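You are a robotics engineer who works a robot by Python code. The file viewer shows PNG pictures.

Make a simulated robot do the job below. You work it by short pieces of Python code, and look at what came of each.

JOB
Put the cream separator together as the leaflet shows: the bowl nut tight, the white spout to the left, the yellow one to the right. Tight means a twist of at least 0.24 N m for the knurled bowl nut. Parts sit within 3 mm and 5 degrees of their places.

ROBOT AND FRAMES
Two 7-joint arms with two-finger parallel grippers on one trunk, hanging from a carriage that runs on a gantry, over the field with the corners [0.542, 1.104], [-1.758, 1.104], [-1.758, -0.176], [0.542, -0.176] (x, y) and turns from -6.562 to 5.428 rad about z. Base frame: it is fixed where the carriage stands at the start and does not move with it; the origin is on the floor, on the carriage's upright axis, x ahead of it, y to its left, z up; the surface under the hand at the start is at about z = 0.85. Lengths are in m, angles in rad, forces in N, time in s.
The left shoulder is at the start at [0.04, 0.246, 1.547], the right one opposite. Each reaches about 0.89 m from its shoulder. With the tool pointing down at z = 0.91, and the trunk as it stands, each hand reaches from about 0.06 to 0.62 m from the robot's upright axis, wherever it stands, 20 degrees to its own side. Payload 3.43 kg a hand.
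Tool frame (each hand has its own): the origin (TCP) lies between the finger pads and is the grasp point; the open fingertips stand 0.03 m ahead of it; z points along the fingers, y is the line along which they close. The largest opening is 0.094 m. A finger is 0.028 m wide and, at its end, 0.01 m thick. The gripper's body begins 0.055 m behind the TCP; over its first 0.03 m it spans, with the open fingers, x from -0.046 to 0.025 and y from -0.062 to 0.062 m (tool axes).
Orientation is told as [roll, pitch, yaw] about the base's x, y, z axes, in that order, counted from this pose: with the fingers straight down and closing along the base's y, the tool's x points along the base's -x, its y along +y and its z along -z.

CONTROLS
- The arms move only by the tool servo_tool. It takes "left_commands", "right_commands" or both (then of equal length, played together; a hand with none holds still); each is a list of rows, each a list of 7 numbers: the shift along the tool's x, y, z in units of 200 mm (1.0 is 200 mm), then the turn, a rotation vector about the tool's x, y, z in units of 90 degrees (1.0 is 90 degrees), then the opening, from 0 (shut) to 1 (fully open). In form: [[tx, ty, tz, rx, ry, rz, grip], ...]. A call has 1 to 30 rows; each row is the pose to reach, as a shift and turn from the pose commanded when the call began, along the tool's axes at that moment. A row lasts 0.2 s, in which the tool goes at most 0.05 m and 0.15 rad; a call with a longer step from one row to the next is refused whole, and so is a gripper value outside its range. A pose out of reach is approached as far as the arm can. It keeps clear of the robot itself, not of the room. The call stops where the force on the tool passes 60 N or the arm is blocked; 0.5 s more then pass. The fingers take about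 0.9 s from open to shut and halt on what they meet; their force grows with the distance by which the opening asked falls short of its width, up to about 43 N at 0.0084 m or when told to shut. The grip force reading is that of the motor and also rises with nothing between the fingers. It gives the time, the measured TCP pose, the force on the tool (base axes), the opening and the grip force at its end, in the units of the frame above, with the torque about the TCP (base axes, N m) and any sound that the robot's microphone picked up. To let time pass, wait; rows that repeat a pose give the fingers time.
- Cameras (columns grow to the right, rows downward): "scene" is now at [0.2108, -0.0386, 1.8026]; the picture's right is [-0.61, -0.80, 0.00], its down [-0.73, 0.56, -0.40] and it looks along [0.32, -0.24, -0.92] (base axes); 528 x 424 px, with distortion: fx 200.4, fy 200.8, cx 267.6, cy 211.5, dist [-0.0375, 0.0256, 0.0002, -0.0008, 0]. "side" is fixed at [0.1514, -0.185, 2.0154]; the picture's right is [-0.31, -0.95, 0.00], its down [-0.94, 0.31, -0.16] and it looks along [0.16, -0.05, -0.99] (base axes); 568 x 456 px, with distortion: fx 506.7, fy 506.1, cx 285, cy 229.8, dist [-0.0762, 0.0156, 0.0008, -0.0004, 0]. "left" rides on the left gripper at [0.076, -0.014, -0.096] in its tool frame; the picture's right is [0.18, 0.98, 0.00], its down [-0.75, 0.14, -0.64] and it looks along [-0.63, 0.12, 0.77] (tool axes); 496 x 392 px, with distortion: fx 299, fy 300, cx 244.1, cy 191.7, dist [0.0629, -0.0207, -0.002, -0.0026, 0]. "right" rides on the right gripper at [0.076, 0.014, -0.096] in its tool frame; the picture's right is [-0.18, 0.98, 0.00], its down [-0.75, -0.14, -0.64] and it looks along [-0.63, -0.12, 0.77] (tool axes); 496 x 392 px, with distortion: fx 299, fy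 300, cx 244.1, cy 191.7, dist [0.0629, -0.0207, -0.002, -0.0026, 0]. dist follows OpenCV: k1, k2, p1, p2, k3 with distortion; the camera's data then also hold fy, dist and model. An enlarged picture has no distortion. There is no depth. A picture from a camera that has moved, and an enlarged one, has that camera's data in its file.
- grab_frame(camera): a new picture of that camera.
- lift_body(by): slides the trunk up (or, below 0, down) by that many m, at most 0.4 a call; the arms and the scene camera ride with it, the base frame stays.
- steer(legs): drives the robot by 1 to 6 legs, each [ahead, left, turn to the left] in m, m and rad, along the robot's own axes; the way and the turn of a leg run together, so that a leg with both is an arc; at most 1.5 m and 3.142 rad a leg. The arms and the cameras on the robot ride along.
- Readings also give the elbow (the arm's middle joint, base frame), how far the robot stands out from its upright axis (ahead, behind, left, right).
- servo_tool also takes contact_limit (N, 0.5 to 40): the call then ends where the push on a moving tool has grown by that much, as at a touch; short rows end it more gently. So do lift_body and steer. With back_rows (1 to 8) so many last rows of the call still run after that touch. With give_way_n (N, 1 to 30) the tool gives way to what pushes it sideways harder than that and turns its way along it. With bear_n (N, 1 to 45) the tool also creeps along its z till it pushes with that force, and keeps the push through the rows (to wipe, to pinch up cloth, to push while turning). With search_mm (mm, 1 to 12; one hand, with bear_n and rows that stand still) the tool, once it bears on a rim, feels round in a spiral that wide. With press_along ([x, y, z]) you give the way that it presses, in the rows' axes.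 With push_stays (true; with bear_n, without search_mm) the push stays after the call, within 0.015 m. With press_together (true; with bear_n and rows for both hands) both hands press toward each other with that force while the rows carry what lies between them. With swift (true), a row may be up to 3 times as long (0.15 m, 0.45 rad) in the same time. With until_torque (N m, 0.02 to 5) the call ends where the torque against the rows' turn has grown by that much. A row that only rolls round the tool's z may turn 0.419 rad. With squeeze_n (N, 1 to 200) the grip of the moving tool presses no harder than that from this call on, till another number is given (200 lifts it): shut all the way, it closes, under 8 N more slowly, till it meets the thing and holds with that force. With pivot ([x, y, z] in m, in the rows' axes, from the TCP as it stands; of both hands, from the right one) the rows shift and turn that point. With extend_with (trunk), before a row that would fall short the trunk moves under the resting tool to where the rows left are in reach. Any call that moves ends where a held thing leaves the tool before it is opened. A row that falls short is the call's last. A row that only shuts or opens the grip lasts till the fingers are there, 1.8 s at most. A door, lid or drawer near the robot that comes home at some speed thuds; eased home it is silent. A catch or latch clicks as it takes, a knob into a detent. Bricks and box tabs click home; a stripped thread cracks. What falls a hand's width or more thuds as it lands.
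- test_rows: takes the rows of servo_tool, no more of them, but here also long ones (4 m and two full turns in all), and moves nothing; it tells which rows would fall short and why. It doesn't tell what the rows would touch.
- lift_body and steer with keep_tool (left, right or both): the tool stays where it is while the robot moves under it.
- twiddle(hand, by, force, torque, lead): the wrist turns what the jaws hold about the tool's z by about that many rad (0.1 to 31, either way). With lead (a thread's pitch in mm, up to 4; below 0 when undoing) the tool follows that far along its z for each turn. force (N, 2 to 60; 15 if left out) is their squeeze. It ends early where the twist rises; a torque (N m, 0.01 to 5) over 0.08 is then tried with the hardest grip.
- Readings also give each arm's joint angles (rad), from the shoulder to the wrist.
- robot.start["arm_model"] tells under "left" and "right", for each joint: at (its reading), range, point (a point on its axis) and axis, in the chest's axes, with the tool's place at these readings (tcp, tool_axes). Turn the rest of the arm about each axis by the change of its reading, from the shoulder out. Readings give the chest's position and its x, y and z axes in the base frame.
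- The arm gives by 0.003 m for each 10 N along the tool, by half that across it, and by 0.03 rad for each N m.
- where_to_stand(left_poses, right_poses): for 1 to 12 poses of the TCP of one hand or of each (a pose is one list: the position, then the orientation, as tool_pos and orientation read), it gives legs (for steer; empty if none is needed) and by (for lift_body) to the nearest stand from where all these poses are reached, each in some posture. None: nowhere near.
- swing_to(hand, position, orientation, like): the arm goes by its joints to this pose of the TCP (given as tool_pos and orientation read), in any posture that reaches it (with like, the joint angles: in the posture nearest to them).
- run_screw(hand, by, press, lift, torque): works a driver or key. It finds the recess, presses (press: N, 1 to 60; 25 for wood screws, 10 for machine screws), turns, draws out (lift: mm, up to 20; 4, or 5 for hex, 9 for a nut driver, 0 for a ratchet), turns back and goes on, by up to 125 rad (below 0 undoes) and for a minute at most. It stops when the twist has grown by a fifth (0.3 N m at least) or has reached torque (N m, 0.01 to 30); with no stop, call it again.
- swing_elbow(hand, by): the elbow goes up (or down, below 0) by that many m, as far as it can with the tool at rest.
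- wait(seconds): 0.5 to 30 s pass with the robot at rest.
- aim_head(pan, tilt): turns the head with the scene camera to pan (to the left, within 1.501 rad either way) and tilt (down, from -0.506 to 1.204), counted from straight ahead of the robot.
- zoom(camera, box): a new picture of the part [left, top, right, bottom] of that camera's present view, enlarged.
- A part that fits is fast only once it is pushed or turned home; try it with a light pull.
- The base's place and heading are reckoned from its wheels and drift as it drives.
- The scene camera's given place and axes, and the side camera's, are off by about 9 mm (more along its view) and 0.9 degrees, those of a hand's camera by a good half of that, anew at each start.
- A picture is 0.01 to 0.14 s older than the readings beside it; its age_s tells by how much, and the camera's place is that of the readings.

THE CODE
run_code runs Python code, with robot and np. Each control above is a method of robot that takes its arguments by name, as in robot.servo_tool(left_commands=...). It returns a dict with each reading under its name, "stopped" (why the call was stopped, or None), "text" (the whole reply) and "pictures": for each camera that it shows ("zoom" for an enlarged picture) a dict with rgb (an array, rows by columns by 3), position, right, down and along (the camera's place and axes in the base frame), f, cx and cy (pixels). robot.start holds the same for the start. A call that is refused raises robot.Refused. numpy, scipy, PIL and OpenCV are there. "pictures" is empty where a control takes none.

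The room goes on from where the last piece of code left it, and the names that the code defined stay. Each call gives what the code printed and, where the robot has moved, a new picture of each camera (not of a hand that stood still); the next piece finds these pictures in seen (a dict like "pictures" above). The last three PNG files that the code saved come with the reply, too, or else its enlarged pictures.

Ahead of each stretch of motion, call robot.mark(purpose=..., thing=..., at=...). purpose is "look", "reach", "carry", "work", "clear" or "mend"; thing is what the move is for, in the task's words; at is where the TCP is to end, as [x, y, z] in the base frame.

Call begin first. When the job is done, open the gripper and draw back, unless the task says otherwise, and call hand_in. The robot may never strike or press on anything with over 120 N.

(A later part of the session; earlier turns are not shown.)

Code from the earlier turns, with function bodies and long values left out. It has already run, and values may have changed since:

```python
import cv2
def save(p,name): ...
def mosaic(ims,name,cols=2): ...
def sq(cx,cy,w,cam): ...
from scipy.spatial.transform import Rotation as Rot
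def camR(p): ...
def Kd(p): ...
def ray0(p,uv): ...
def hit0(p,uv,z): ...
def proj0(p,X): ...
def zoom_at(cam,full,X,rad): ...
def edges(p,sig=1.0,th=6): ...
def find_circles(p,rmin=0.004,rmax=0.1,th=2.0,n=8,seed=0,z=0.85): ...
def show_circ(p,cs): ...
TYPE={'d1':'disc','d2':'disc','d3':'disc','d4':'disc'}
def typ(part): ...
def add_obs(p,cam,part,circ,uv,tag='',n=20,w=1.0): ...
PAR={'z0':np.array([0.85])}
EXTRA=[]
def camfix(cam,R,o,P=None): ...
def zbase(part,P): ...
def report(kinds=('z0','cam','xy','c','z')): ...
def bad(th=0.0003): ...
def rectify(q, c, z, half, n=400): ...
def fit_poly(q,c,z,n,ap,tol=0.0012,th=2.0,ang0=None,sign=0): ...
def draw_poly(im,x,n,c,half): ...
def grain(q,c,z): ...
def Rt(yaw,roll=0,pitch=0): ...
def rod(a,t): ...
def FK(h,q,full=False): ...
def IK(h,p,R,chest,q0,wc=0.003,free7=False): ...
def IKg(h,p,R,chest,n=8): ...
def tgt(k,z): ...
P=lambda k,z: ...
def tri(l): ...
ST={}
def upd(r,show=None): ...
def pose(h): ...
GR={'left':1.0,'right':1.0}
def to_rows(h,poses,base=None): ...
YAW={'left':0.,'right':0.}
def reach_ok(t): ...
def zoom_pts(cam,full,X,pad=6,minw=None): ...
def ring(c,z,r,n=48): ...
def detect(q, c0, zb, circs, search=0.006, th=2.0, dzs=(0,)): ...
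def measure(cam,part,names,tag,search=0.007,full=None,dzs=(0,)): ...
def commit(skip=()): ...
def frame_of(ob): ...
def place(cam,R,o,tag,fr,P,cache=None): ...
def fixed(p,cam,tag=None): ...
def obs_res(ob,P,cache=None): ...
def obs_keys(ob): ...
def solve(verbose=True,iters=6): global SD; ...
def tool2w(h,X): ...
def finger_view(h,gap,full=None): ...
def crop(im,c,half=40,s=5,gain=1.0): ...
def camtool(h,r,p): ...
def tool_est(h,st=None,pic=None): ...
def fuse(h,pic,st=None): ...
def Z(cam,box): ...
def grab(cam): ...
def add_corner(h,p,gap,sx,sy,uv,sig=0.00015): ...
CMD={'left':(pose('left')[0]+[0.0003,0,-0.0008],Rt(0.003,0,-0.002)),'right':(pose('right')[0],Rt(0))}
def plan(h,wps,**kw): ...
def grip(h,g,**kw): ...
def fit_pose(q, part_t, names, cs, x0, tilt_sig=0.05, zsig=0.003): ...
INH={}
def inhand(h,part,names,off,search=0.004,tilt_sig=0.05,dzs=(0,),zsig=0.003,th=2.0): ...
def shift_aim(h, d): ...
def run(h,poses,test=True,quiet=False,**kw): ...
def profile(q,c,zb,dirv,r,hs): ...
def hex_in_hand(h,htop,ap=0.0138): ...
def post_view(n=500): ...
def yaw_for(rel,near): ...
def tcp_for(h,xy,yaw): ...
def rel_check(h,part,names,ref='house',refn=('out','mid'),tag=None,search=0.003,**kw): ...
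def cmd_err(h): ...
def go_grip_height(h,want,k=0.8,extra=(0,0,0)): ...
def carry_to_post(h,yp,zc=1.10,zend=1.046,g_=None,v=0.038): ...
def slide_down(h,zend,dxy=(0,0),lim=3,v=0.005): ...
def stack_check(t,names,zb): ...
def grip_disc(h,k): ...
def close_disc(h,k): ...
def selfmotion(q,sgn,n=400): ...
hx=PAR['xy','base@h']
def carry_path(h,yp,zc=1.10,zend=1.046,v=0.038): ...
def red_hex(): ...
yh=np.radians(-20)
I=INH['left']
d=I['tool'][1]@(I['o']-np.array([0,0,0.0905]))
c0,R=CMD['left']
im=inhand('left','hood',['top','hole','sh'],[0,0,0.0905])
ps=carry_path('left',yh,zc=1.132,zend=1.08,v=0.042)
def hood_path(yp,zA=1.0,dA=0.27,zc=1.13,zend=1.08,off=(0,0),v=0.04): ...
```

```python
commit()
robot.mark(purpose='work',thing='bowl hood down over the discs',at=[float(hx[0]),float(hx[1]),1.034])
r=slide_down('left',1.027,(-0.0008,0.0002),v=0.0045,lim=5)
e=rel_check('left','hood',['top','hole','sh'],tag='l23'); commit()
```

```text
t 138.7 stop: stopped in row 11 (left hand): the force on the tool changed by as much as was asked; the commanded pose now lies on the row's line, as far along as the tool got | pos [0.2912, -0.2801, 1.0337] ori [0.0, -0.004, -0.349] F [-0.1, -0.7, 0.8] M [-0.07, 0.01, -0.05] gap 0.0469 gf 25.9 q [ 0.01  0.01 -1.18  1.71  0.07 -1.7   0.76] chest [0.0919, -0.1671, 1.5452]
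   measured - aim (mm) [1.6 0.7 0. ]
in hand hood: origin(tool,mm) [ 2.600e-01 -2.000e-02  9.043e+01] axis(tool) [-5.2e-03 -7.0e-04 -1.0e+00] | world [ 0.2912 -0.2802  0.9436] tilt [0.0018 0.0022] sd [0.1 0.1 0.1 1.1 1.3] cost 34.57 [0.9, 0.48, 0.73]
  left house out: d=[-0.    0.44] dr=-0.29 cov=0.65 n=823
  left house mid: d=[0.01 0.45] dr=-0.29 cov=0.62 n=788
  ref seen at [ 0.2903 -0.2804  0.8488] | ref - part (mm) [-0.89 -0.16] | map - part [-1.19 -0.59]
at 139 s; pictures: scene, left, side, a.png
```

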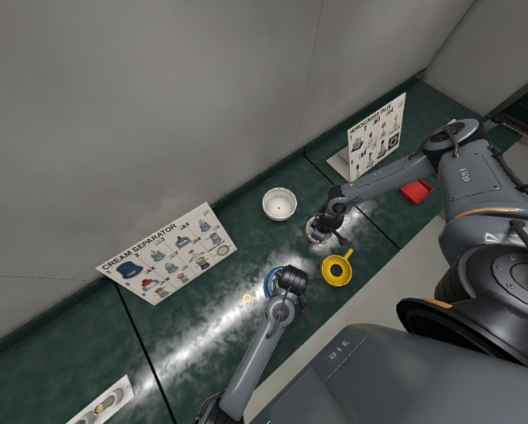

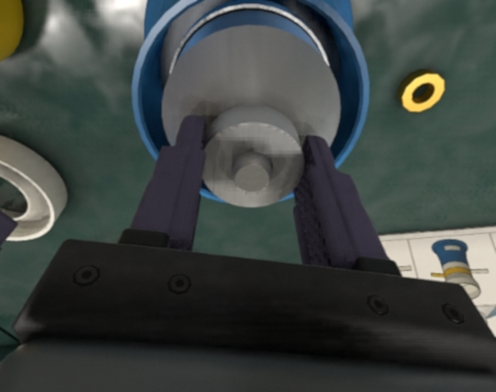

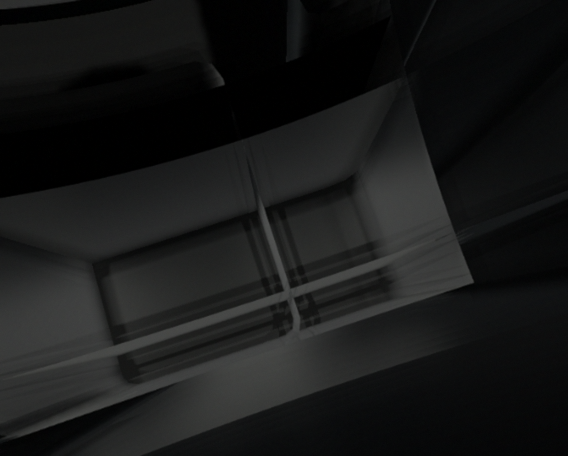

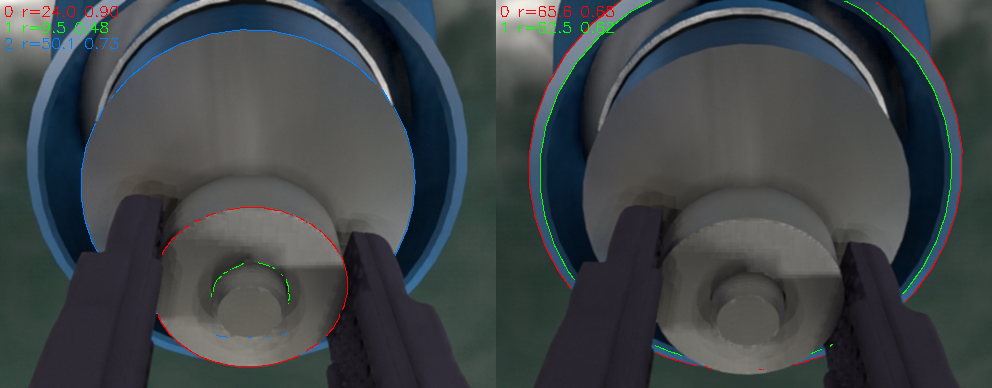

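```python
c0,R=CMD['left']
robot.mark(purpose='clear',thing='bowl hood',at=[0.290,-0.280,1.075])
r=run('left',[(c0+[-0.0005,-0.0002,0],R,0.25),(c0+[-0.0005,-0.0002,0],R,0.68)],test=False,quiet=True,squeeze_n=200)
solve(); hx=PAR['xy','base@h']; z0=PAR['z0'][0]; nt=PAR['xy','nut']; yn=np.radians(16.2+30); print(hx,z0,nt)
robot.mark(purpose='reach',thing='bowl nut',at=[float(nt[0]),float(nt[1]),0.882])
c0=CMD['left'][0]
r=run('left',plan('left',[((c0[0],c0[1],1.085),yh+0.05,0.68),((nt[0]+0.005,nt[1]+0.012,1.06),yn-0.4,0.55),((nt[0],nt[1],0.99),yn,0.55),((nt[0],nt[1],0.915),yn,0.55)],blend=[0.02,0.04,0.03],ease=3),test='only')
print(ring(nt,0,0,1),np.linalg.norm(nt-hx))
```

```text
cost 577.7 it 2 obs 224
[ 0.29020712 -0.28088981] 0.8494359634914297 [ 0.34787876 -0.12829298]
14 every row is in reach
[[ 0.34787876 -0.12829298  0.        ]] 0.1631312676059997
at 140 s; pictures: scene, left, side
```

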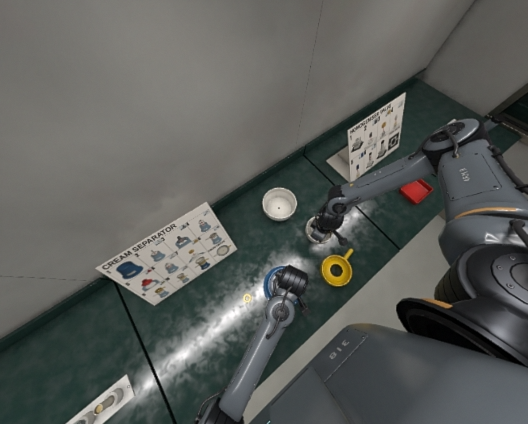

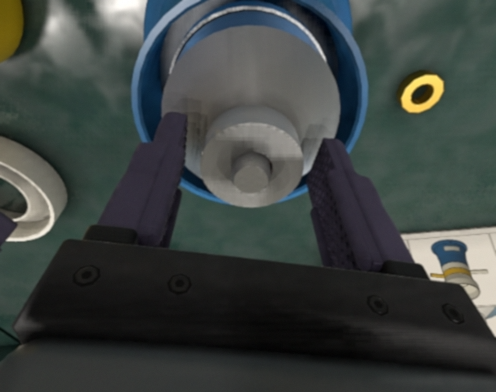

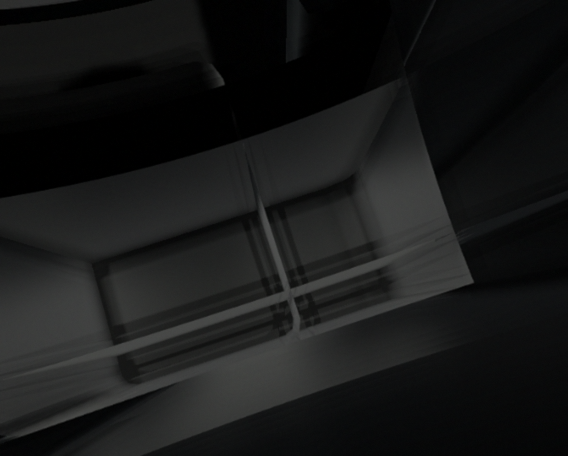

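```python
yn=np.radians(16.2); c0=CMD['left'][0]
r=run('left',plan('left',[((c0[0],c0[1],1.085),yh+0.05,0.68),((nt[0]+0.003,nt[1]+0.005,1.06),yn-0.1,0.55),((nt[0],nt[1],0.99),yn,0.55),((nt[0],nt[1],0.912),yn,0.55)],blend=[0.02,0.04,0.03],ease=3)); cmd_err('left')
def nut_pose(h,off,search=0.004):
    im=inhand(h,'nut',['top','hole'],off,tilt_sig=0.002,zsig=0.002,search=search); I=INH[h]
    xx,cnt=fit_poly(I['q'],I['x'][:2],I['x'][2]+PAR['c','nut','top'][0],12,0.0169,tol=0.0008); print('nut flats',np.degrees(xx[3])%30,xx[2],cnt,(xx[:2]-I['x'][:2])*1000)
    return im
ims=[nut_pose('left',[0,0,0.0625]),stack_check('hood',['top','sh'],0.9436)]
p=zoom_pts('scene',grab('scene'),ring(hx,1.02,0.02)); ims.append(rectify(fixed(p,'scene'),hx,1.0265,0.03,400))
mosaic(ims,'a.png',3)
```

```text
t 143.0 stop: None | pos [0.3492, -0.1293, 0.9123] ori [0.003, -0.005, 0.284] F [-0.1, 0.0, 0.0] M [-0.01, -0.01, 0.03] gap 0.0523 gf 0.1 q [-0.2   0.12 -0.75  1.58  0.26 -1.35  0.79] chest [0.0919, -0.1671, 1.5453]
   measured - aim (mm) [ 1.3 -1.   0.3]
in hand nut: origin(tool,mm) [ 1.47 -0.35 61.03] axis(tool) [-0.0035  0.0035 -1.    ] | world [ 0.3479 -0.1298  0.8514] tilt [-0.0001 -0.    ] sd [0.1 0.1 0.2 2.  2. ] cost 134.86 [0.98, 1.0]
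nut flats 16.31994517481935 0.017247224083323815 1050 [-0.06367599 -0.01797314]
  scene hood@h top: d=[0.06 0.56] dr=0.06 cov=1.00 n=273
  scene hood@h sh: d=[0.15 0.88] dr=0.22 cov=1.00 n=523
  scene house out: d=[0.01 0.02] dr=0.04 cov=1.00 n=729
at 143 s; pictures: scene, left, side, a.png
```

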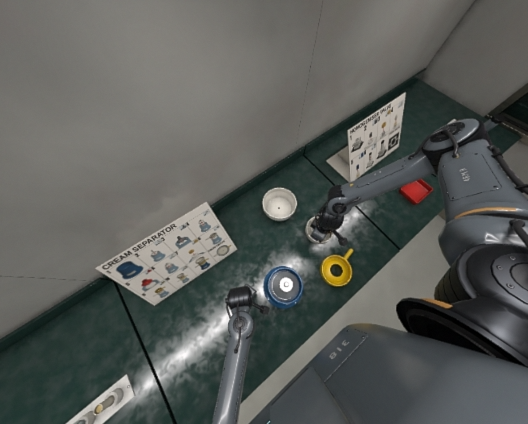

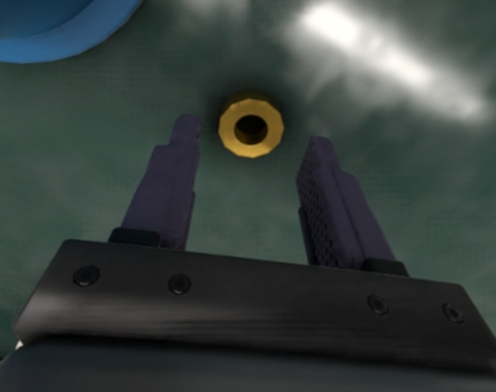

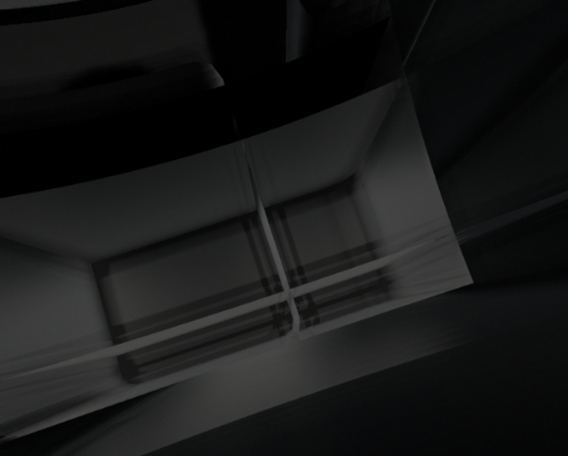

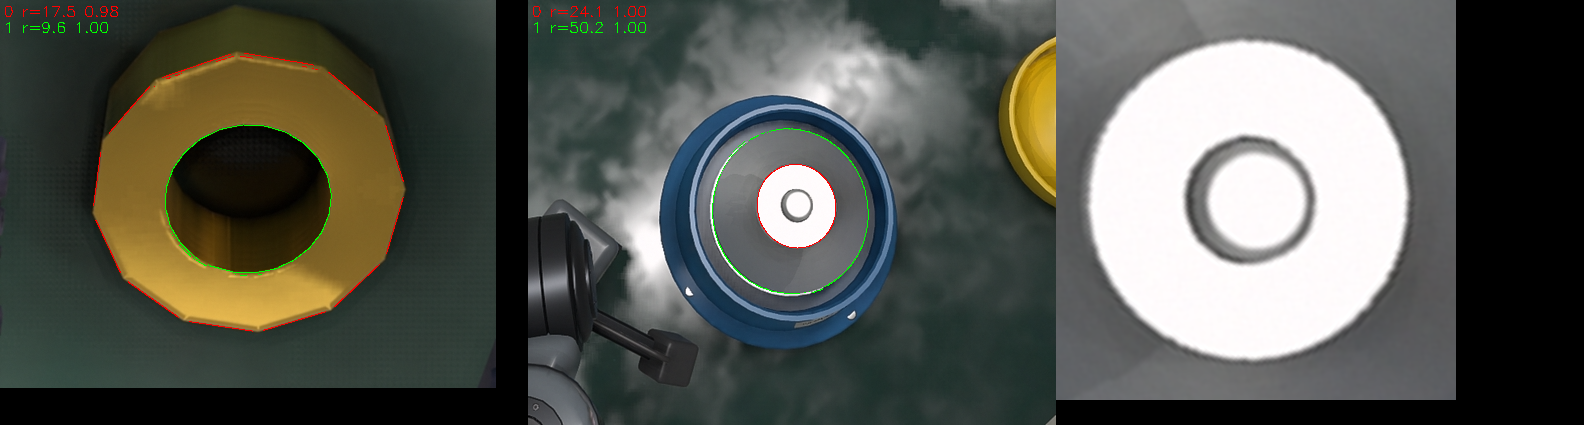

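```python
I=INH['left']; q=I['q']; tp,tR=I['tool']
hN=0.013
xx,cnt=fit_poly(q,I['x'][:2]+[0.0012,0.0003],z0+hN,12,0.0174,tol=0.0008); print('top',xx,cnt)
xb,cnt=fit_poly(q,xx[:2],z0,12,xx[2],tol=0.0008,th=1.0,ang0=xx[3]); print('bottom',xb,cnt)
cs=detect(q,xx[:2],z0,[(hN,0.0176),(hN,0.0097)],0.002); print([(c['c'],c['r']) for c in cs])
TYPE['nut2']='nut2'; PAR['c','nut2','top']=np.array([hN,cs[0]['r']]); PAR['c','nut2','hole']=np.array([hN,cs[1]['r']])
o=tR.T@(np.r_[cs[1]['c'],z0]-tp); print('nut in tool',o*1000)
d=tR@(o-np.array([0,0,0.0325])); d[:2]*=0.8; c0,R=CMD['left']
r=run('left',plan('left',[(c0+d,yn,0.52)],v=0.012,ease=1)); cmd_err('left')
im=inhand('left','nut2',['top','hole'],[0,0,0.0325],tilt_sig=0.002,zsig=0.0005); save(im,'a.png')
```

```text
top [ 0.34891091 -0.12921375  0.01751178  0.28491847] 1046
bottom [ 0.34884405 -0.12931547  0.01737244  0.27606829] 624
[(array([ 0.34892851, -0.12920596]), np.float64(0.01763330345389261)), (array([ 0.34894236, -0.12921924]), np.float64(0.009565266093277966))]
nut in tool [ 0.3040441  -0.08687978 63.00662673]
t 144.2 stop: None | pos [0.349, -0.1295, 0.8829] ori [0.003, -0.005, 0.284] F [-0.1, -0.5, 0.7] M [-0.01, 0.02, -0.02] gap 0.0488 gf 0.1 q [-0.19  0.08 -0.72  1.47  0.24 -1.27  0.78] chest [0.0918, -0.1671, 1.5453]
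   measured - aim (mm) [ 1.3 -1.2  1.4]
in hand nut2: origin(tool,mm) [ 1.12  0.7  33.41] axis(tool) [-0.0045  0.0025 -1.    ] | world [ 0.3483 -0.1291  0.8496] tilt [-0.0004  0.0003] sd [0.1 0.1 0.2 2.3 2.2] cost 18.74 [1.0, 1.0]
at 144 s; pictures: scene, left, side, a.png
```

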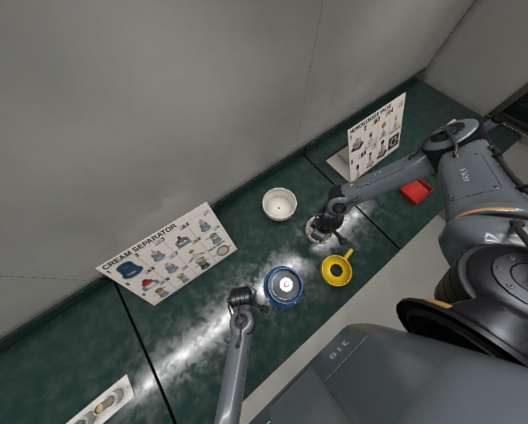

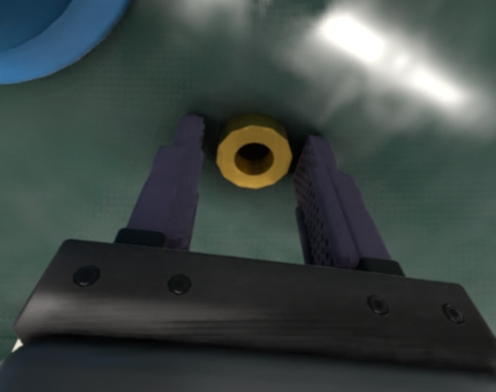

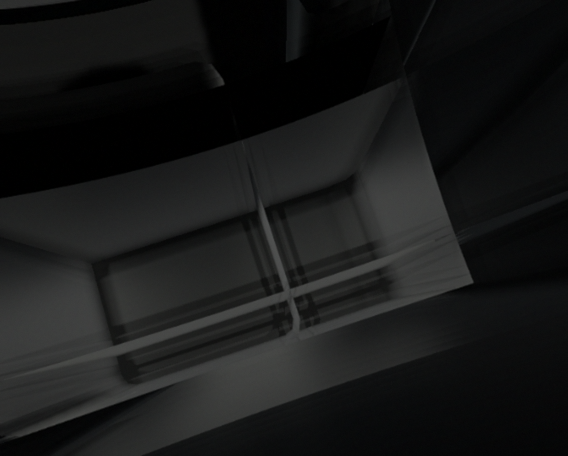

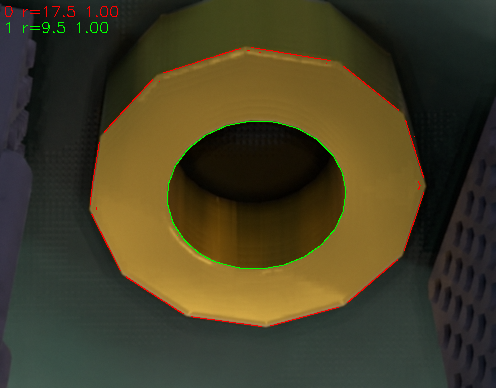

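```python
I=INH['left']; d=I['tool'][1]@np.array([0.0010,0.0004,0.0007]); c0,R=CMD['left']
r=run('left',[(c0+d,R,0.52),(c0+d,R,0.15)],test=False,squeeze_n=25)
im=inhand('left','nut2',['top','hole'],[0,0,0.0328],tilt_sig=0.003,zsig=0.001)
ys=np.radians(92); g=tcp_for('left',hx,ys); c0=CMD['left'][0]
robot.mark(purpose='carry',thing='bowl nut',at=[float(hx[0]),float(hx[1]),1.058])
ps=plan('left',[((c0[0],c0[1],0.99),yn,0.15),((c0[0]-0.008,c0[1]-0.02,1.07),yn+0.45,0.15),((g[0],g[1],1.085),ys,0.15),((g[0],g[1],1.074),ys,0.15)],blend=[0.04,0.04,0.008],ease=3)
ps+=[(np.r_[g,zz],Rt(ys),0.15) for zz in (1.069,1.065)]
r=run('left',ps); cmd_err('left')
PAR['xy','hood@h']=hx+[0.0001,0.0006]; PAR['z','hood@h']=np.array([0.9436-z0])
e=rel_check('left','nut2',['top','hole'],tag='l24',tilt_sig=0.003,zsig=0.001)
```

```text
t 145.4 stop: None | pos [0.3476, -0.1291, 0.8811] ori [0.003, -0.005, 0.284] F [1.0, -0.2, -0.7] M [0.03, 0.02, -0.01] gap 0.0346 gf 26.4 q [-0.19  0.08 -0.72  1.47  0.24 -1.26  0.78] chest [0.0919, -0.1671, 1.5453]
in hand nut2: origin(tool,mm) [-7.200e-01 -1.000e-02  3.243e+01] axis(tool) [-0.0048  0.0036 -1.    ] | world [ 0.3486 -0.1288  0.8489] tilt [-0.0004  0.0002] sd [0.1 0.1 0.2 2.9 2.7] cost 15.97 [0.88, 1.0]
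t 149.3 stop: None | pos [0.2912, -0.2828, 1.0662] ori [0.0, -0.003, 1.609] F [-0.1, -0.8, -0.6] M [-0.02, -0.01, 0.02] gap 0.0343 gf 25.4 q [ 0.18  0.   -1.44  1.74  0.76 -1.84  2.3 ] chest [0.0918, -0.1671, 1.5453]
   measured - aim (mm) [ 1.  -1.2  1.2]
in hand nut2: origin(tool,mm) [-1.31  0.52 33.54] axis(tool) [-0.0086 -0.0012 -1.    ] | world [ 0.2908 -0.2814  1.0326] tilt [-0.0066  0.0005] sd [0.1 0.4 0.5 8.9 3.4] cost 123.24 [0.88, 1.0]
  left house out: d=[ 0.32 -1.82] dr=-0.04 cov=0.60 n=779
  left house mid: d=[ 0.29 -1.87] dr=-0.07 cov=0.60 n=761
  ref seen at [ 0.2904 -0.2827  0.8493] | ref - part (mm) [-0.37 -1.31] | map - part [-0.68  0.5 ]
at 149 s; pictures: scene, left, side, a.png
```

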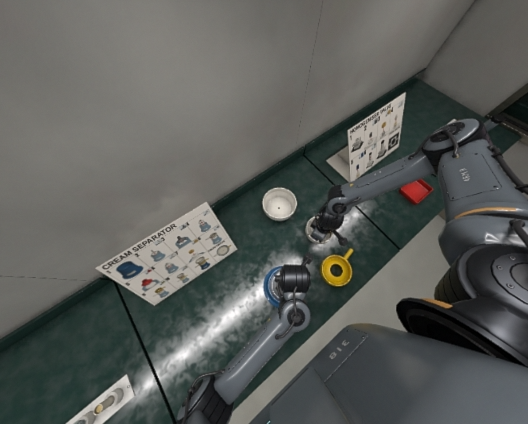

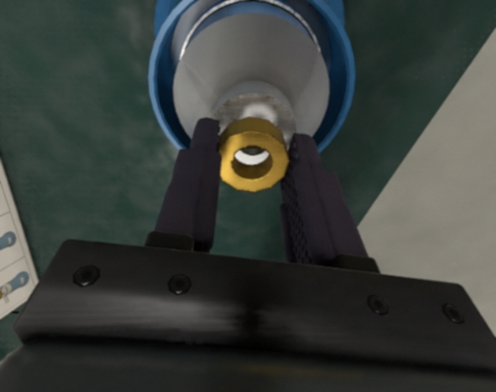

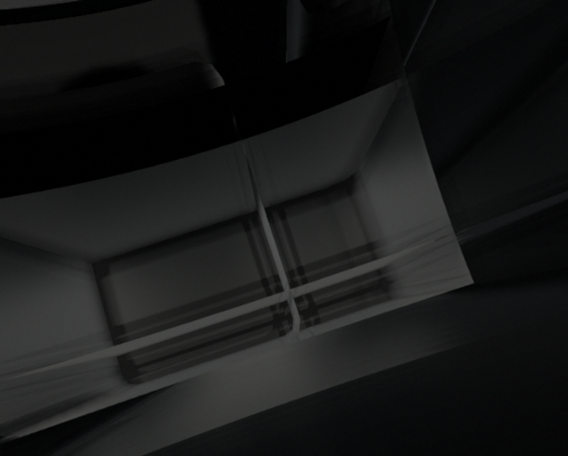

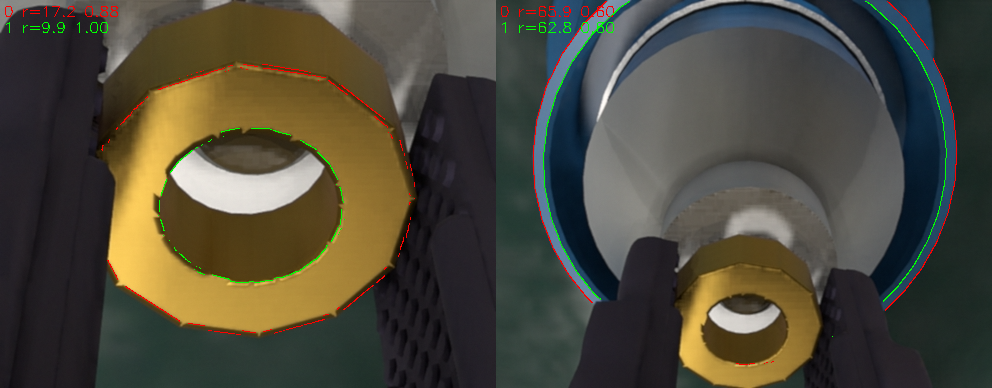

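```python
im0=measure('left','hood@h',['top','sh'],'l24',0.004)
EXTRA.append((lambda P:(P['z','hood@h']-0.0941)/0.0005,[('z','hood@h')]))
EXTRA.append((lambda P:(P['xy','hood@h']-P['xy','base@h'])/0.0005,[('xy','hood@h'),('xy','base@h')]))
commit(); solve(); report(('z0','cam')); hx=PAR['xy','base@h']; z0=PAR['z0'][0]; print(hx,PAR['xy','hood@h'],PAR['view','left','l24'].round(4))
fl=grab('left'); p=zoom_pts('left',fl,tool2w('left',ring((0,0),0.024,0.021))); q=fixed(p,'left','l24')
v=PAR['view','left','l24']; tp,tR=fl['tool']; tp=tp+v[:3]+np.cross(v[3:],tp-np.array(fl['position']))
nc=tp+tR@np.array([-0.0007,0,0.0324]); print('nut bottom centre',nc,'spindle - nut',(hx-nc[:2])*1000)
im=p['rgb'].copy()
for X,col in ((ring(hx,1.0268,0.0072,60),(255,0,0)),(ring(hx,1.025,0.009,60),(255,0,255)),(ring(nc,nc[2],0.0095,60),(0,255,0)),(ring(nc,nc[2]+0.013,0.0095,60),(0,255,255))):
    for u in proj0(q,X): cv2.circle(im,tuple(int(round(t)) for t in u),1,col,-1)
mosaic([im0,im],'a.png')
```

```text
left hood@h top: d=[ 0.16 -1.3 ] dr=-0.06 cov=0.48 n=186
  left hood@h sh: d=[ 0.13 -1.24] dr=0.24 cov=0.68 n=769
cost 597.6 it 2 obs 228
z0 [848.9] +- [0.7]
('cam', 'side') [ 0.6 -0.9 15.9  8.9  6.4 -1. ] +- [0.5 0.5 0.7 0.4 0.4 0.8]
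('cam', 'scene') [-1.6  6.3  4.4 -7.9  3.   5.1] +- [0.4 0.4 0.7 0.6 0.6 0.7]
('cam', 'left') [-3.4 -1.3 -4.8 -2.  -3.2  3.7] +- [0.1 0.4 0.5 0.5 0.5 0.6]
('cam', 'right') [ 3.  -3.8 -6.5  5.1  3.6 -6. ] +- [0.1 0.4 0.5 0.6 0.7 0.6]
[ 0.29056693 -0.28101008] [ 0.29063302 -0.28030875] [ 0.0001  0.0008 -0.      0.0018 -0.0001 -0.0003]
nut bottom centre [ 0.29146559 -0.28094307  1.0338806 ] spindle - nut [-0.89865996 -0.06700884]
at 149 s; pictures: a.png
```

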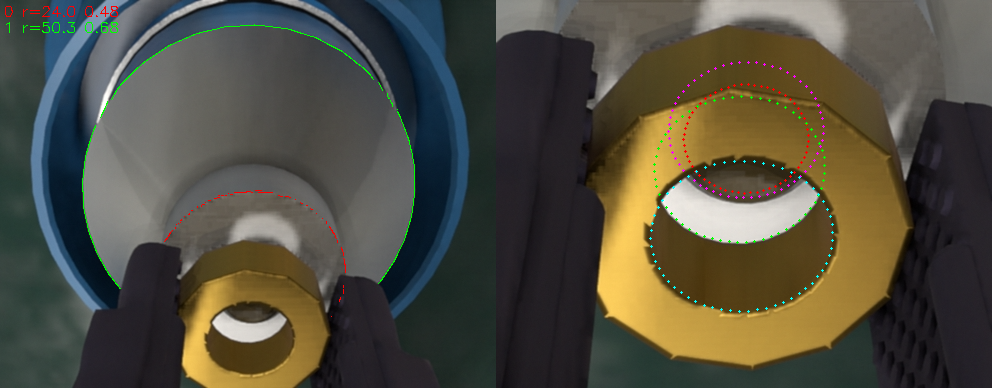

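```python
robot.mark(purpose='work',thing='bowl nut onto the thread',at=[float(hx[0]),float(hx[1]),1.052])
c0,R=CMD['left']; g=c0[:2]+[-0.0009,0.0002]
r=run('left',[(np.r_[g,zz],R,0.15) for zz in np.arange(c0[2]-0.001,1.049,-0.0015)],contact_limit=3); cmd_err('left'); print(r['text'][-400:])
fl=grab('left'); p=zoom_pts('left',fl,tool2w('left',ring((0,0),0.024,0.026))); save(p,'a.png')
```

```text
t 151.2 stop: stopped in row 7 (left hand): the force on the tool changed by as much as was asked; the commanded pose now lies on the row's line, as far along as the tool got | pos [0.2903, -0.2817, 1.0585] ori [0.0, -0.003, 1.609] F [-0.9, 1.5, 0.5] M [0.01, 0.06, -0.01] gap 0.0343 gf 24.9 q [ 0.17 -0.   -1.43  1.72  0.76 -1.81  2.28] chest [0.0919, -0.167, 1.5453]
   measured - aim (mm) [ 1.  -0.3  0. ]
3]
robot x, y, heading: [0.093, -0.1677, 0.002]
stands out: [0.353, 0.094, 0.305, 0.616]
chest position: [0.0919, -0.167, 1.5453]
chest axes: [[1.0, 0.0012, 0.0], [-0.0012, 1.0, 0.0001], [0.0, -0.0001, 1.0]]
head pan, tilt: [-0.651, 1.162]
stopped in row 7 (left hand): the force on the tool changed by as much as was asked; the commanded pose now lies on the row's line, as far along as the tool got
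at 151 s; pictures: scene, left, side, a.png
```

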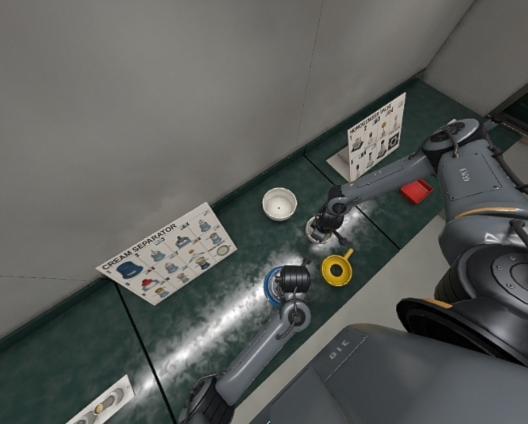

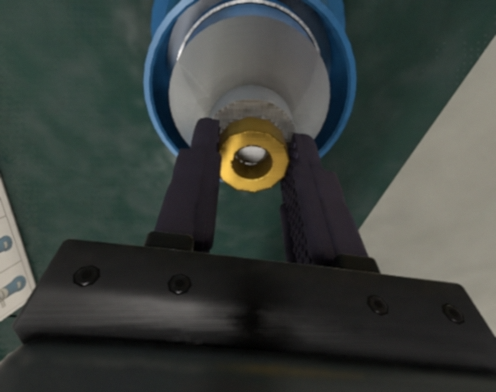

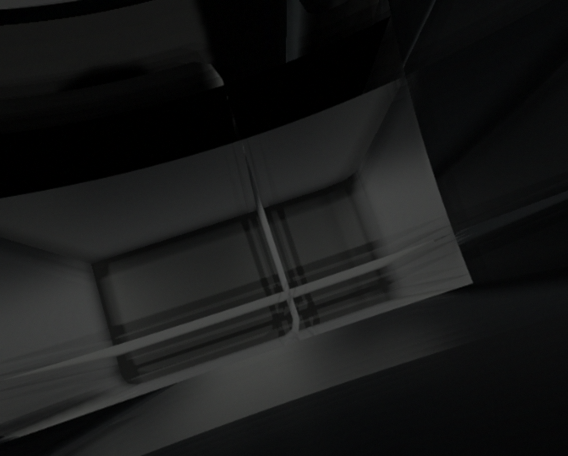

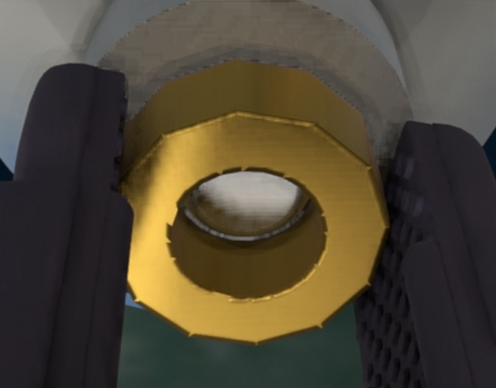

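```python
c0,R=CMD['left']; on=np.array([-0.0006,0,0]); ax=c0+R@on
def screw_rows(n,step=0.148,hold=2):
    c0,R=CMD['left']; ax=c0+R@on; ps=[(c0,R,GR['left'])]*hold
    for i in range(1,n+1):
        Ri=Rot.from_euler('z',-step*i).as_matrix()@R; ps.append((ax-Ri@on,Ri,GR['left']))
    return ps
r=run('left',screw_rows(28),bear_n=5,until_torque=0.15); cmd_err('left'); print(r['text'][-300:])
fl=grab('left'); p=zoom_pts('left',fl,tool2w('left',ring((0,0),0.024,0.026))); save(p,'a.png')
```

```text
NOT RUN: left hand would fall short: row 22, 23, 24, 25, 26, 27, 28, 29, 30 (row 22: the arm would meet the robot's body; short by 0.0 m and 0.14 rad; another posture of the arm reaches the last pose; with extend_with the robot looks for a place from which the rows are in reach)
Traceback (most recent call last):
  File "code83", line 8, in <module>
    r=run('left',screw_rows(28),bear_n=5,until_torque=0.15); cmd_err('left'); print(r['text'][-300:])
  File "code38", line 7, in run
    if not reach_ok(t): print('NOT RUN:',t['text']); raise RuntimeError('unreachable')
                                                     ^^^^^^^^^^^^^^^^^^^^^^^^^^^^^^^^^
RuntimeError: unreachable
at 151 s; pictures: scene, side
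```

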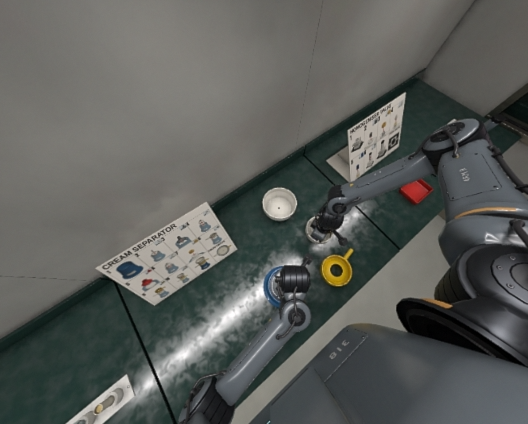

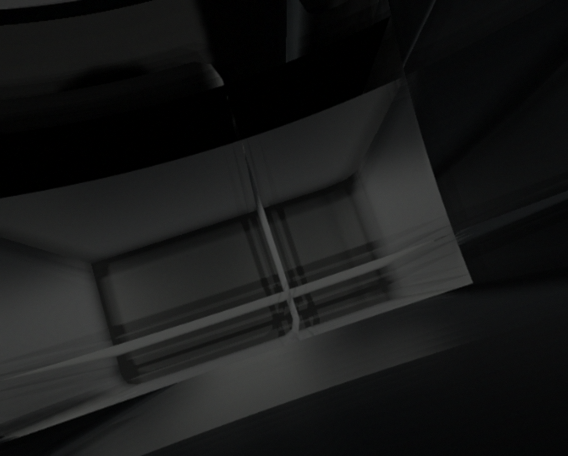

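```python
r=run('left',screw_rows(18),bear_n=5,until_torque=0.15); cmd_err('left'); print(r['text'][-300:])
fl=grab('left'); p=zoom_pts('left',fl,tool2w('left',ring((0,0),0.024,0.026))); save(p,'a.png')
```

```text
t 155.7 stop: None | pos [0.291, -0.281, 1.0574] ori [0.002, -0.001, -1.053] F [-0.5, 1.7, 7.0] M [0.06, 0.03, 0.03] gap 0.0343 gf 24.6 q [-0.05 -0.03 -1.06  1.76 -0.29 -1.78  0.28] chest [0.0919, -0.167, 1.5453]
   measured - aim (mm) [ 2.  -0.7  0. ]
5, -3.665]
trunk travel left (down, up): [-0.698, 0.083]
robot x, y, heading: [0.093, -0.1677, 0.002]
stands out: [0.353, 0.094, 0.313, 0.616]
chest position: [0.0919, -0.167, 1.5453]
chest axes: [[1.0, 0.0012, 0.0001], [-0.0012, 1.0, 0.0001], [-0.0001, -0.0001, 1.0]]
head pan, tilt: [-0.651, 1.162]
at 156 s; pictures: scene, left, side, a.png
```

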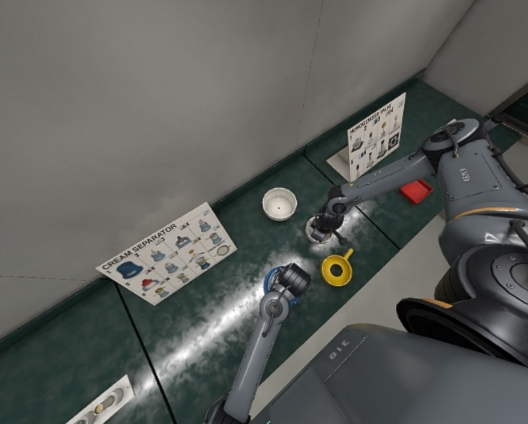

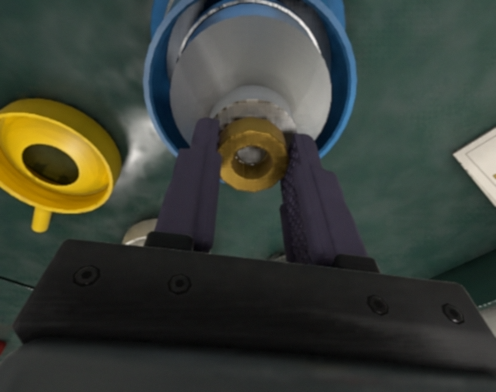

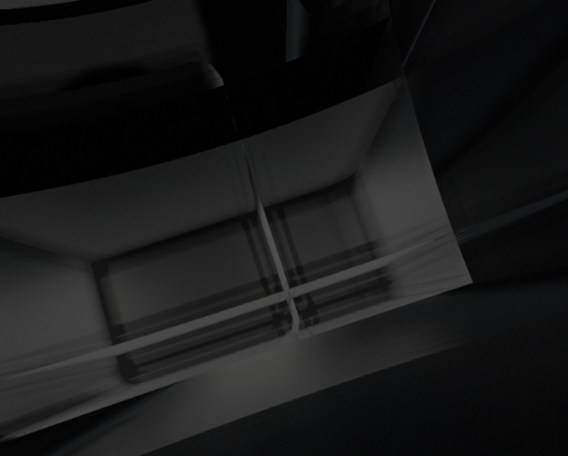

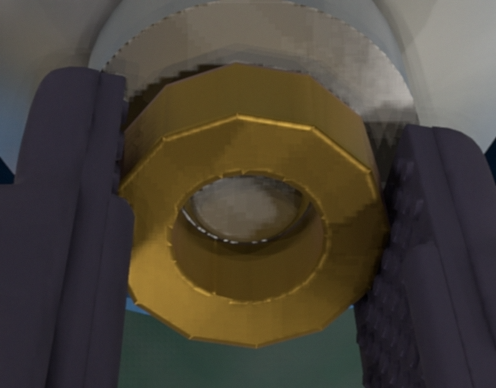

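```python
robot.mark(purpose='work',thing='screw the bowl nut down',at=[float(hx[0]),float(hx[1]),1.052])
c0,R=CMD['left']; c1=c0+[-0.0005,0.0003,0.0]
ps=[(c0,R,0.47)]+[(c0,Rot.from_euler('z',np.pi/2*i/4).as_matrix()@R,0.47) for i in range(1,5)]
r=run('left',ps); cmd_err('left')
im=inhand('left','nut2',['top','hole'],[0,0,0.0324],tilt_sig=0.003,zsig=0.0005); save(im,'a.png')
r=upd(robot.twiddle(hand='left',by=8.0,force=15,torque=0.3,lead=2.0),'left'); print(r['text'][-700:])
```

```text
t 157.8 stop: None | pos [0.2917, -0.2797, 1.0576] ori [0.002, 0.003, 0.523] F [0.4, -0.3, 0.3] M [0.01, 0.0, 0.0] gap 0.0442 gf 0.0 q [ 0.07  0.01 -1.28  1.75  0.36 -1.78  1.44] chest [0.0919, -0.1671, 1.5453]
   measured - aim (mm) [2.7 0.6 0.2]
in hand nut2: origin(tool,mm) [-0.16 -0.29 31.53] axis(tool) [ 0.0028  0.0027 -1.    ] | world [ 0.2915 -0.2802  1.0258] tilt [-0.0009 -0.0002] sd [0.1 0.1 0.2 3.8 2.8] cost 52.17 [0.97, 0.97]
t 202.9 stop: None | pos [0.2914, -0.2804, 1.0547] ori [-0.002, 0.004, 1.924] F [-0.2, -0.1, -0.4] M [0.0, -0.01, 0.01] gap 0.0535 gf 0.1 q [ 0.21 -0.02 -1.49  1.68  0.97 -1.82  2.46] chest [0.0919, -0.1671, 1.5453]
969, -1.82, 2.463]
left_elbow: [0.2037, 0.0421, 1.2153]
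right_tool_pos: [0.3635, -0.5199, 0.9738]
right_orientation: [0.0, 0.003, 0.295]
right_force: [1.1, 0.9, 0.1]
right_mean force: [0.01, 0.15, -0.01]
right_moment: [0.0, 0.0, 0.0]
right_finger_gap: 0.0165
right_grasp_force: 0.1
right_joint angles: [1.112, 1.1, -2.138, 1.871, -0.651, -0.447, 1.89]
right_elbow: [0.2837, -0.7013, 1.4508]
trunk travel left (down, up): [-0.698, 0.083]
robot x, y, heading: [0.093, -0.1677, 0.002]
stands out: [0.353, 0.094, 0.304, 0.616]
chest position: [0.0919, -0.1671, 1.5453]
chest axes: [[1.0, 0.0012, 0.0], [-0.0012, 1.0, 0.0], [0.0, 0.0, 1.0]]
head pan, tilt: [-0.651, 1.162]
fingers rolled: 7.994
strokes: 5
at 203 s; pictures: scene, left, side, a.png
```

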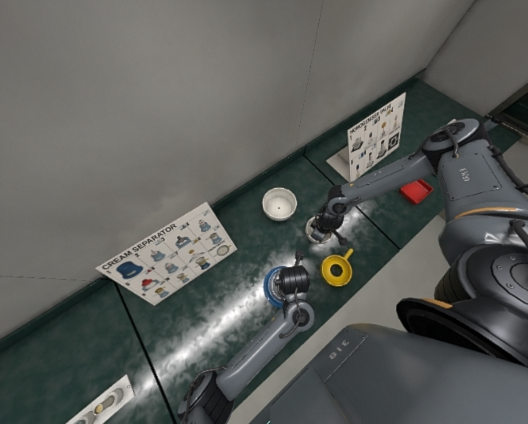

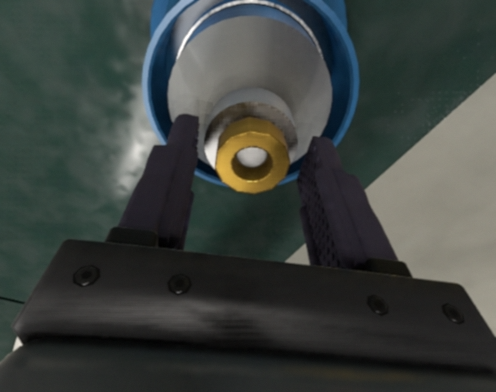

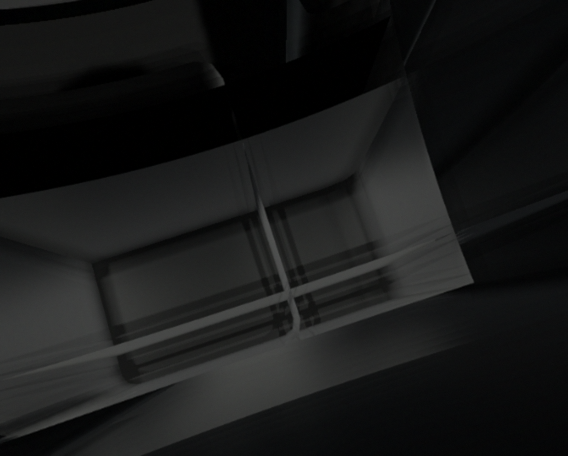

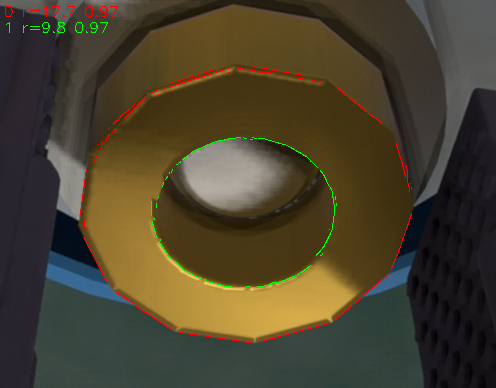

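```python
CMD['left']=(pose('left')[0],Rt(ST['left_orientation'][2])); YAW['left']=ST['left_orientation'][2]; GR['left']=0.56
def nut_state():
    fl=grab('left'); p=zoom_pts('left',fl,np.vstack([ring(hx,1.02,0.026),ring(hx,1.037,0.02)])); q=fixed(p,'left'); tp,tR=fl['tool']
    zt=zbase('hood@h',PAR)+PAR['c','hood','top'][0]
    cs=detect(q,PAR['xy','hood@h'],zt,[(0,0.024)],0.003,th=1.2); dh=cs[0]['c']-PAR['xy','hood@h']
    zN=tp[2]-0.0324+0.013
    cn=detect(q,hx+dh,zN,[(0,0.0176),(0,0.0096)],0.004)
    xx,cnt=fit_poly(q,cn[0]['c'],zN,12,0.0174,tol=0.0008)
    o=np.array(q['position']); ray=np.r_[xx[:2],zN]-o; u=ray[:2]/np.linalg.norm(ray[:2]); t=((hx+dh-o[:2])@u)/(ray[:2]@u); X=o+t*ray
    print('hood top z',round(zt,4),'seen shift',(dh*1000).round(2),'r',round(cs[0]['r']*1000,2),'| nut top z',round(X[2],4),'gap under nut mm',round((X[2]-0.013-zt)*1000,2),'apothem',round(xx[2]*t*1000,2),'lateral',((X[:2]-hx-dh)*1000).round(2),'flats',round(np.degrees(xx[3])%30,1),'axis - tcp',((hx+dh-tp[:2])*1000).round(2),'tips above hood',round((tp[2]-0.03-zt)*1000,1))
    save(show_circ(p,cs+cn),'a.png'); return xx[3],hx+dh-tp[:2]
fa,eax=nut_state()
```

```text
hood top z 1.0204 seen shift [1.01 0.3 ] r 24.04 | nut top z 1.0375 gap under nut mm 4.11 apothem 17.07 lateral [-0.21 -0.14] flats 20.8 axis - tcp [ 0.14 -0.13] tips above hood 4.3
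at 203 s; pictures: a.png
```

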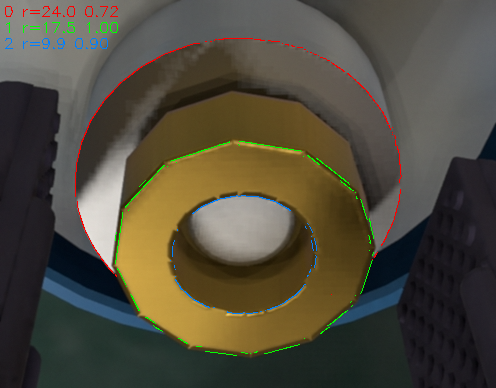

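```python
def spindle_gap():
    fl=grab('left'); p=zoom_pts('left',fl,np.vstack([ring(hx,1.035,0.02)])); q=fixed(p,'left'); tp,tR=fl['tool']
    zN=tp[2]-0.0324+0.013; cn=detect(q,tp[:2],zN,[(0,0.0176)],0.004); xx,cnt=fit_poly(q,cn[0]['c'],zN,12,0.0174,tol=0.0008)
    cs=detect(q,tp[:2],1.0268,[(0,0.0072)],0.0025,th=1.5); c=cs[0]['c']
    o=np.array(q['position']); ray=np.r_[xx[:2],zN]-o; u=ray[:2]/np.linalg.norm(ray[:2]); t=((c-o[:2])@u)/(ray[:2]@u); X=o+t*ray
    print('spindle',c.round(4),round(cs[0]['r']*1000,2),cs[0]['cov'],'nut top above spindle top mm',round((X[2]-1.0268)*1000,2),'flats',round(np.degrees(xx[3])%30,1),'apothem',round(xx[2]*t*1000,2))
    save(show_circ(p,cs+cn),'b.png'); return xx[3]
spindle_gap()
def roll_rows(ang,step,g,hold=0):
    c0,R=CMD['left']; n=int(np.ceil(abs(ang)/step))
    return [(c0,R,g)]*hold+[(c0,Rot.from_euler('z',ang*i/n).as_matrix()@R,g) for i in range(1,n+1)]
grip('left',0.15,squeeze_n=8)
r=run('left',roll_rows(-np.radians(165),0.26,0.15),bear_n=2,until_torque=0.1); cmd_err('left')
spindle_gap()
```

```text
spindle [ 0.2909 -0.2796] 7.06 0.6 nut top above spindle top mm 9.12 flats 20.6 apothem 17.4
t 205.1 stop: None | pos [0.2914, -0.2804, 1.0547] ori [-0.001, 0.003, 1.927] F [1.0, -0.5, 0.8] M [0.02, 0.01, 0.02] gap 0.0344 gf 8.9 q [ 0.21 -0.02 -1.49  1.68  0.97 -1.82  2.46] chest [0.0919, -0.1671, 1.5453]
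   extra: {'left_mean force': [0.11, 0.03, -0.1]}
t 207.9 stop: None | pos [0.2909, -0.2817, 1.0526] ori [-0.004, -0.005, -0.953] F [1.1, -0.6, 2.1] M [0.01, 0.0, 0.0] gap 0.0344 gf 8.6 q [-0.03 -0.02 -1.09  1.76 -0.19 -1.76  0.32] chest [0.0921, -0.1672, 1.5453]
   measured - aim (mm) [-0.5 -1.3  0. ]
spindle [ 0.2918 -0.2825] 7.22 0.7333333333333333 nut top above spindle top mm 7.5 flats 5.8 apothem 17.4
at 208 s; pictures: scene, left, side, b.png
```

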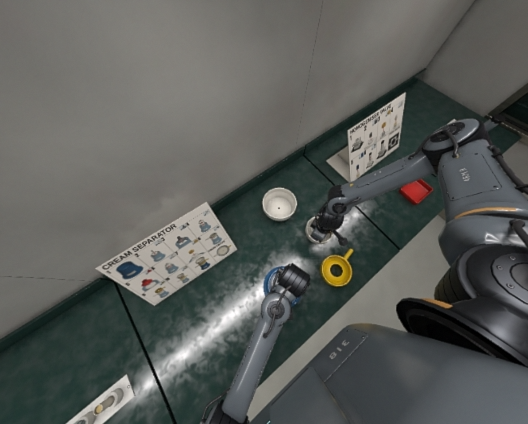

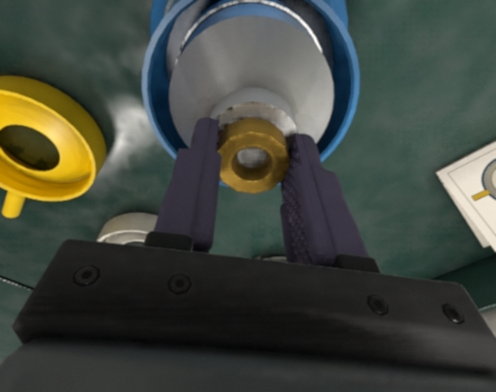

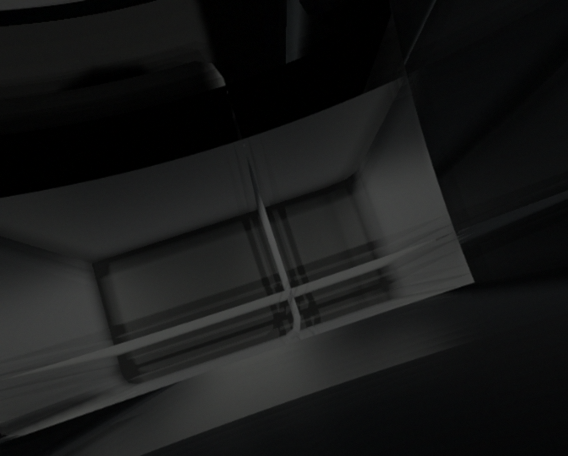

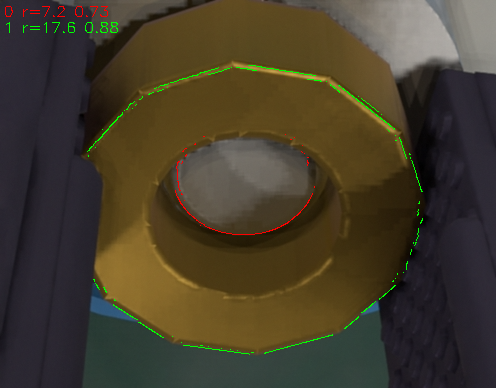

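```python
def regrip(back,sq=8,dz=0.0):
    c0,R=CMD['left']; n=int(np.ceil(back/0.4))
    r=run('left',[(c0,R,0.47)]+[(c0,Rot.from_euler('z',back*i/n).as_matrix()@R,0.47) for i in range(1,n+1)],squeeze_n=200)
    c0,R=CMD['left']
    return run('left',[(c0+[0,0,dz],R,0.15)]*(1 if dz==0 else 3),test=False,squeeze_n=sq)
r=regrip(np.radians(150))
r=run('left',roll_rows(-np.radians(150),0.17,0.15),bear_n=2,until_torque=0.08); cmd_err('left')
spindle_gap()
```

```text
t 210.4 stop: None | pos [0.2889, -0.2805, 1.0532] ori [0.0, 0.003, 1.67] F [1.1, -0.4, -1.2] M [-0.01, 0.01, -0.03] gap 0.0446 gf 0.1 q [ 0.18 -0.01 -1.46  1.7   0.89 -1.81  2.26] chest [0.0919, -0.1672, 1.5453]
t 211.8 stop: None | pos [0.2905, -0.2802, 1.0541] ori [0.0, 0.001, 1.67] F [0.7, -0.1, 0.0] M [-0.01, 0.07, 0.02] gap 0.0348 gf 12.7 q [ 0.18 -0.01 -1.46  1.7   0.89 -1.8   2.26] chest [0.0919, -0.1671, 1.5453]
   extra: {'left_mean force': [0.36, -0.17, 0.08]}
t 215.4 stop: None | pos [0.2904, -0.2801, 1.0525] ori [0.002, -0.007, -0.95] F [0.8, -1.0, 2.2] M [-0.02, 0.03, 0.04] gap 0.0348 gf 8.5 q [-0.03 -0.01 -1.1   1.76 -0.17 -1.75  0.32] chest [0.092, -0.1672, 1.5453]
   measured - aim (mm) [-1.   0.3  0. ]
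spindle [ 0.2917 -0.2815] 7.13 0.9 nut top above spindle top mm 6.67 flats 5.8 apothem 17.6
at 215 s; pictures: scene, side, b.png
```

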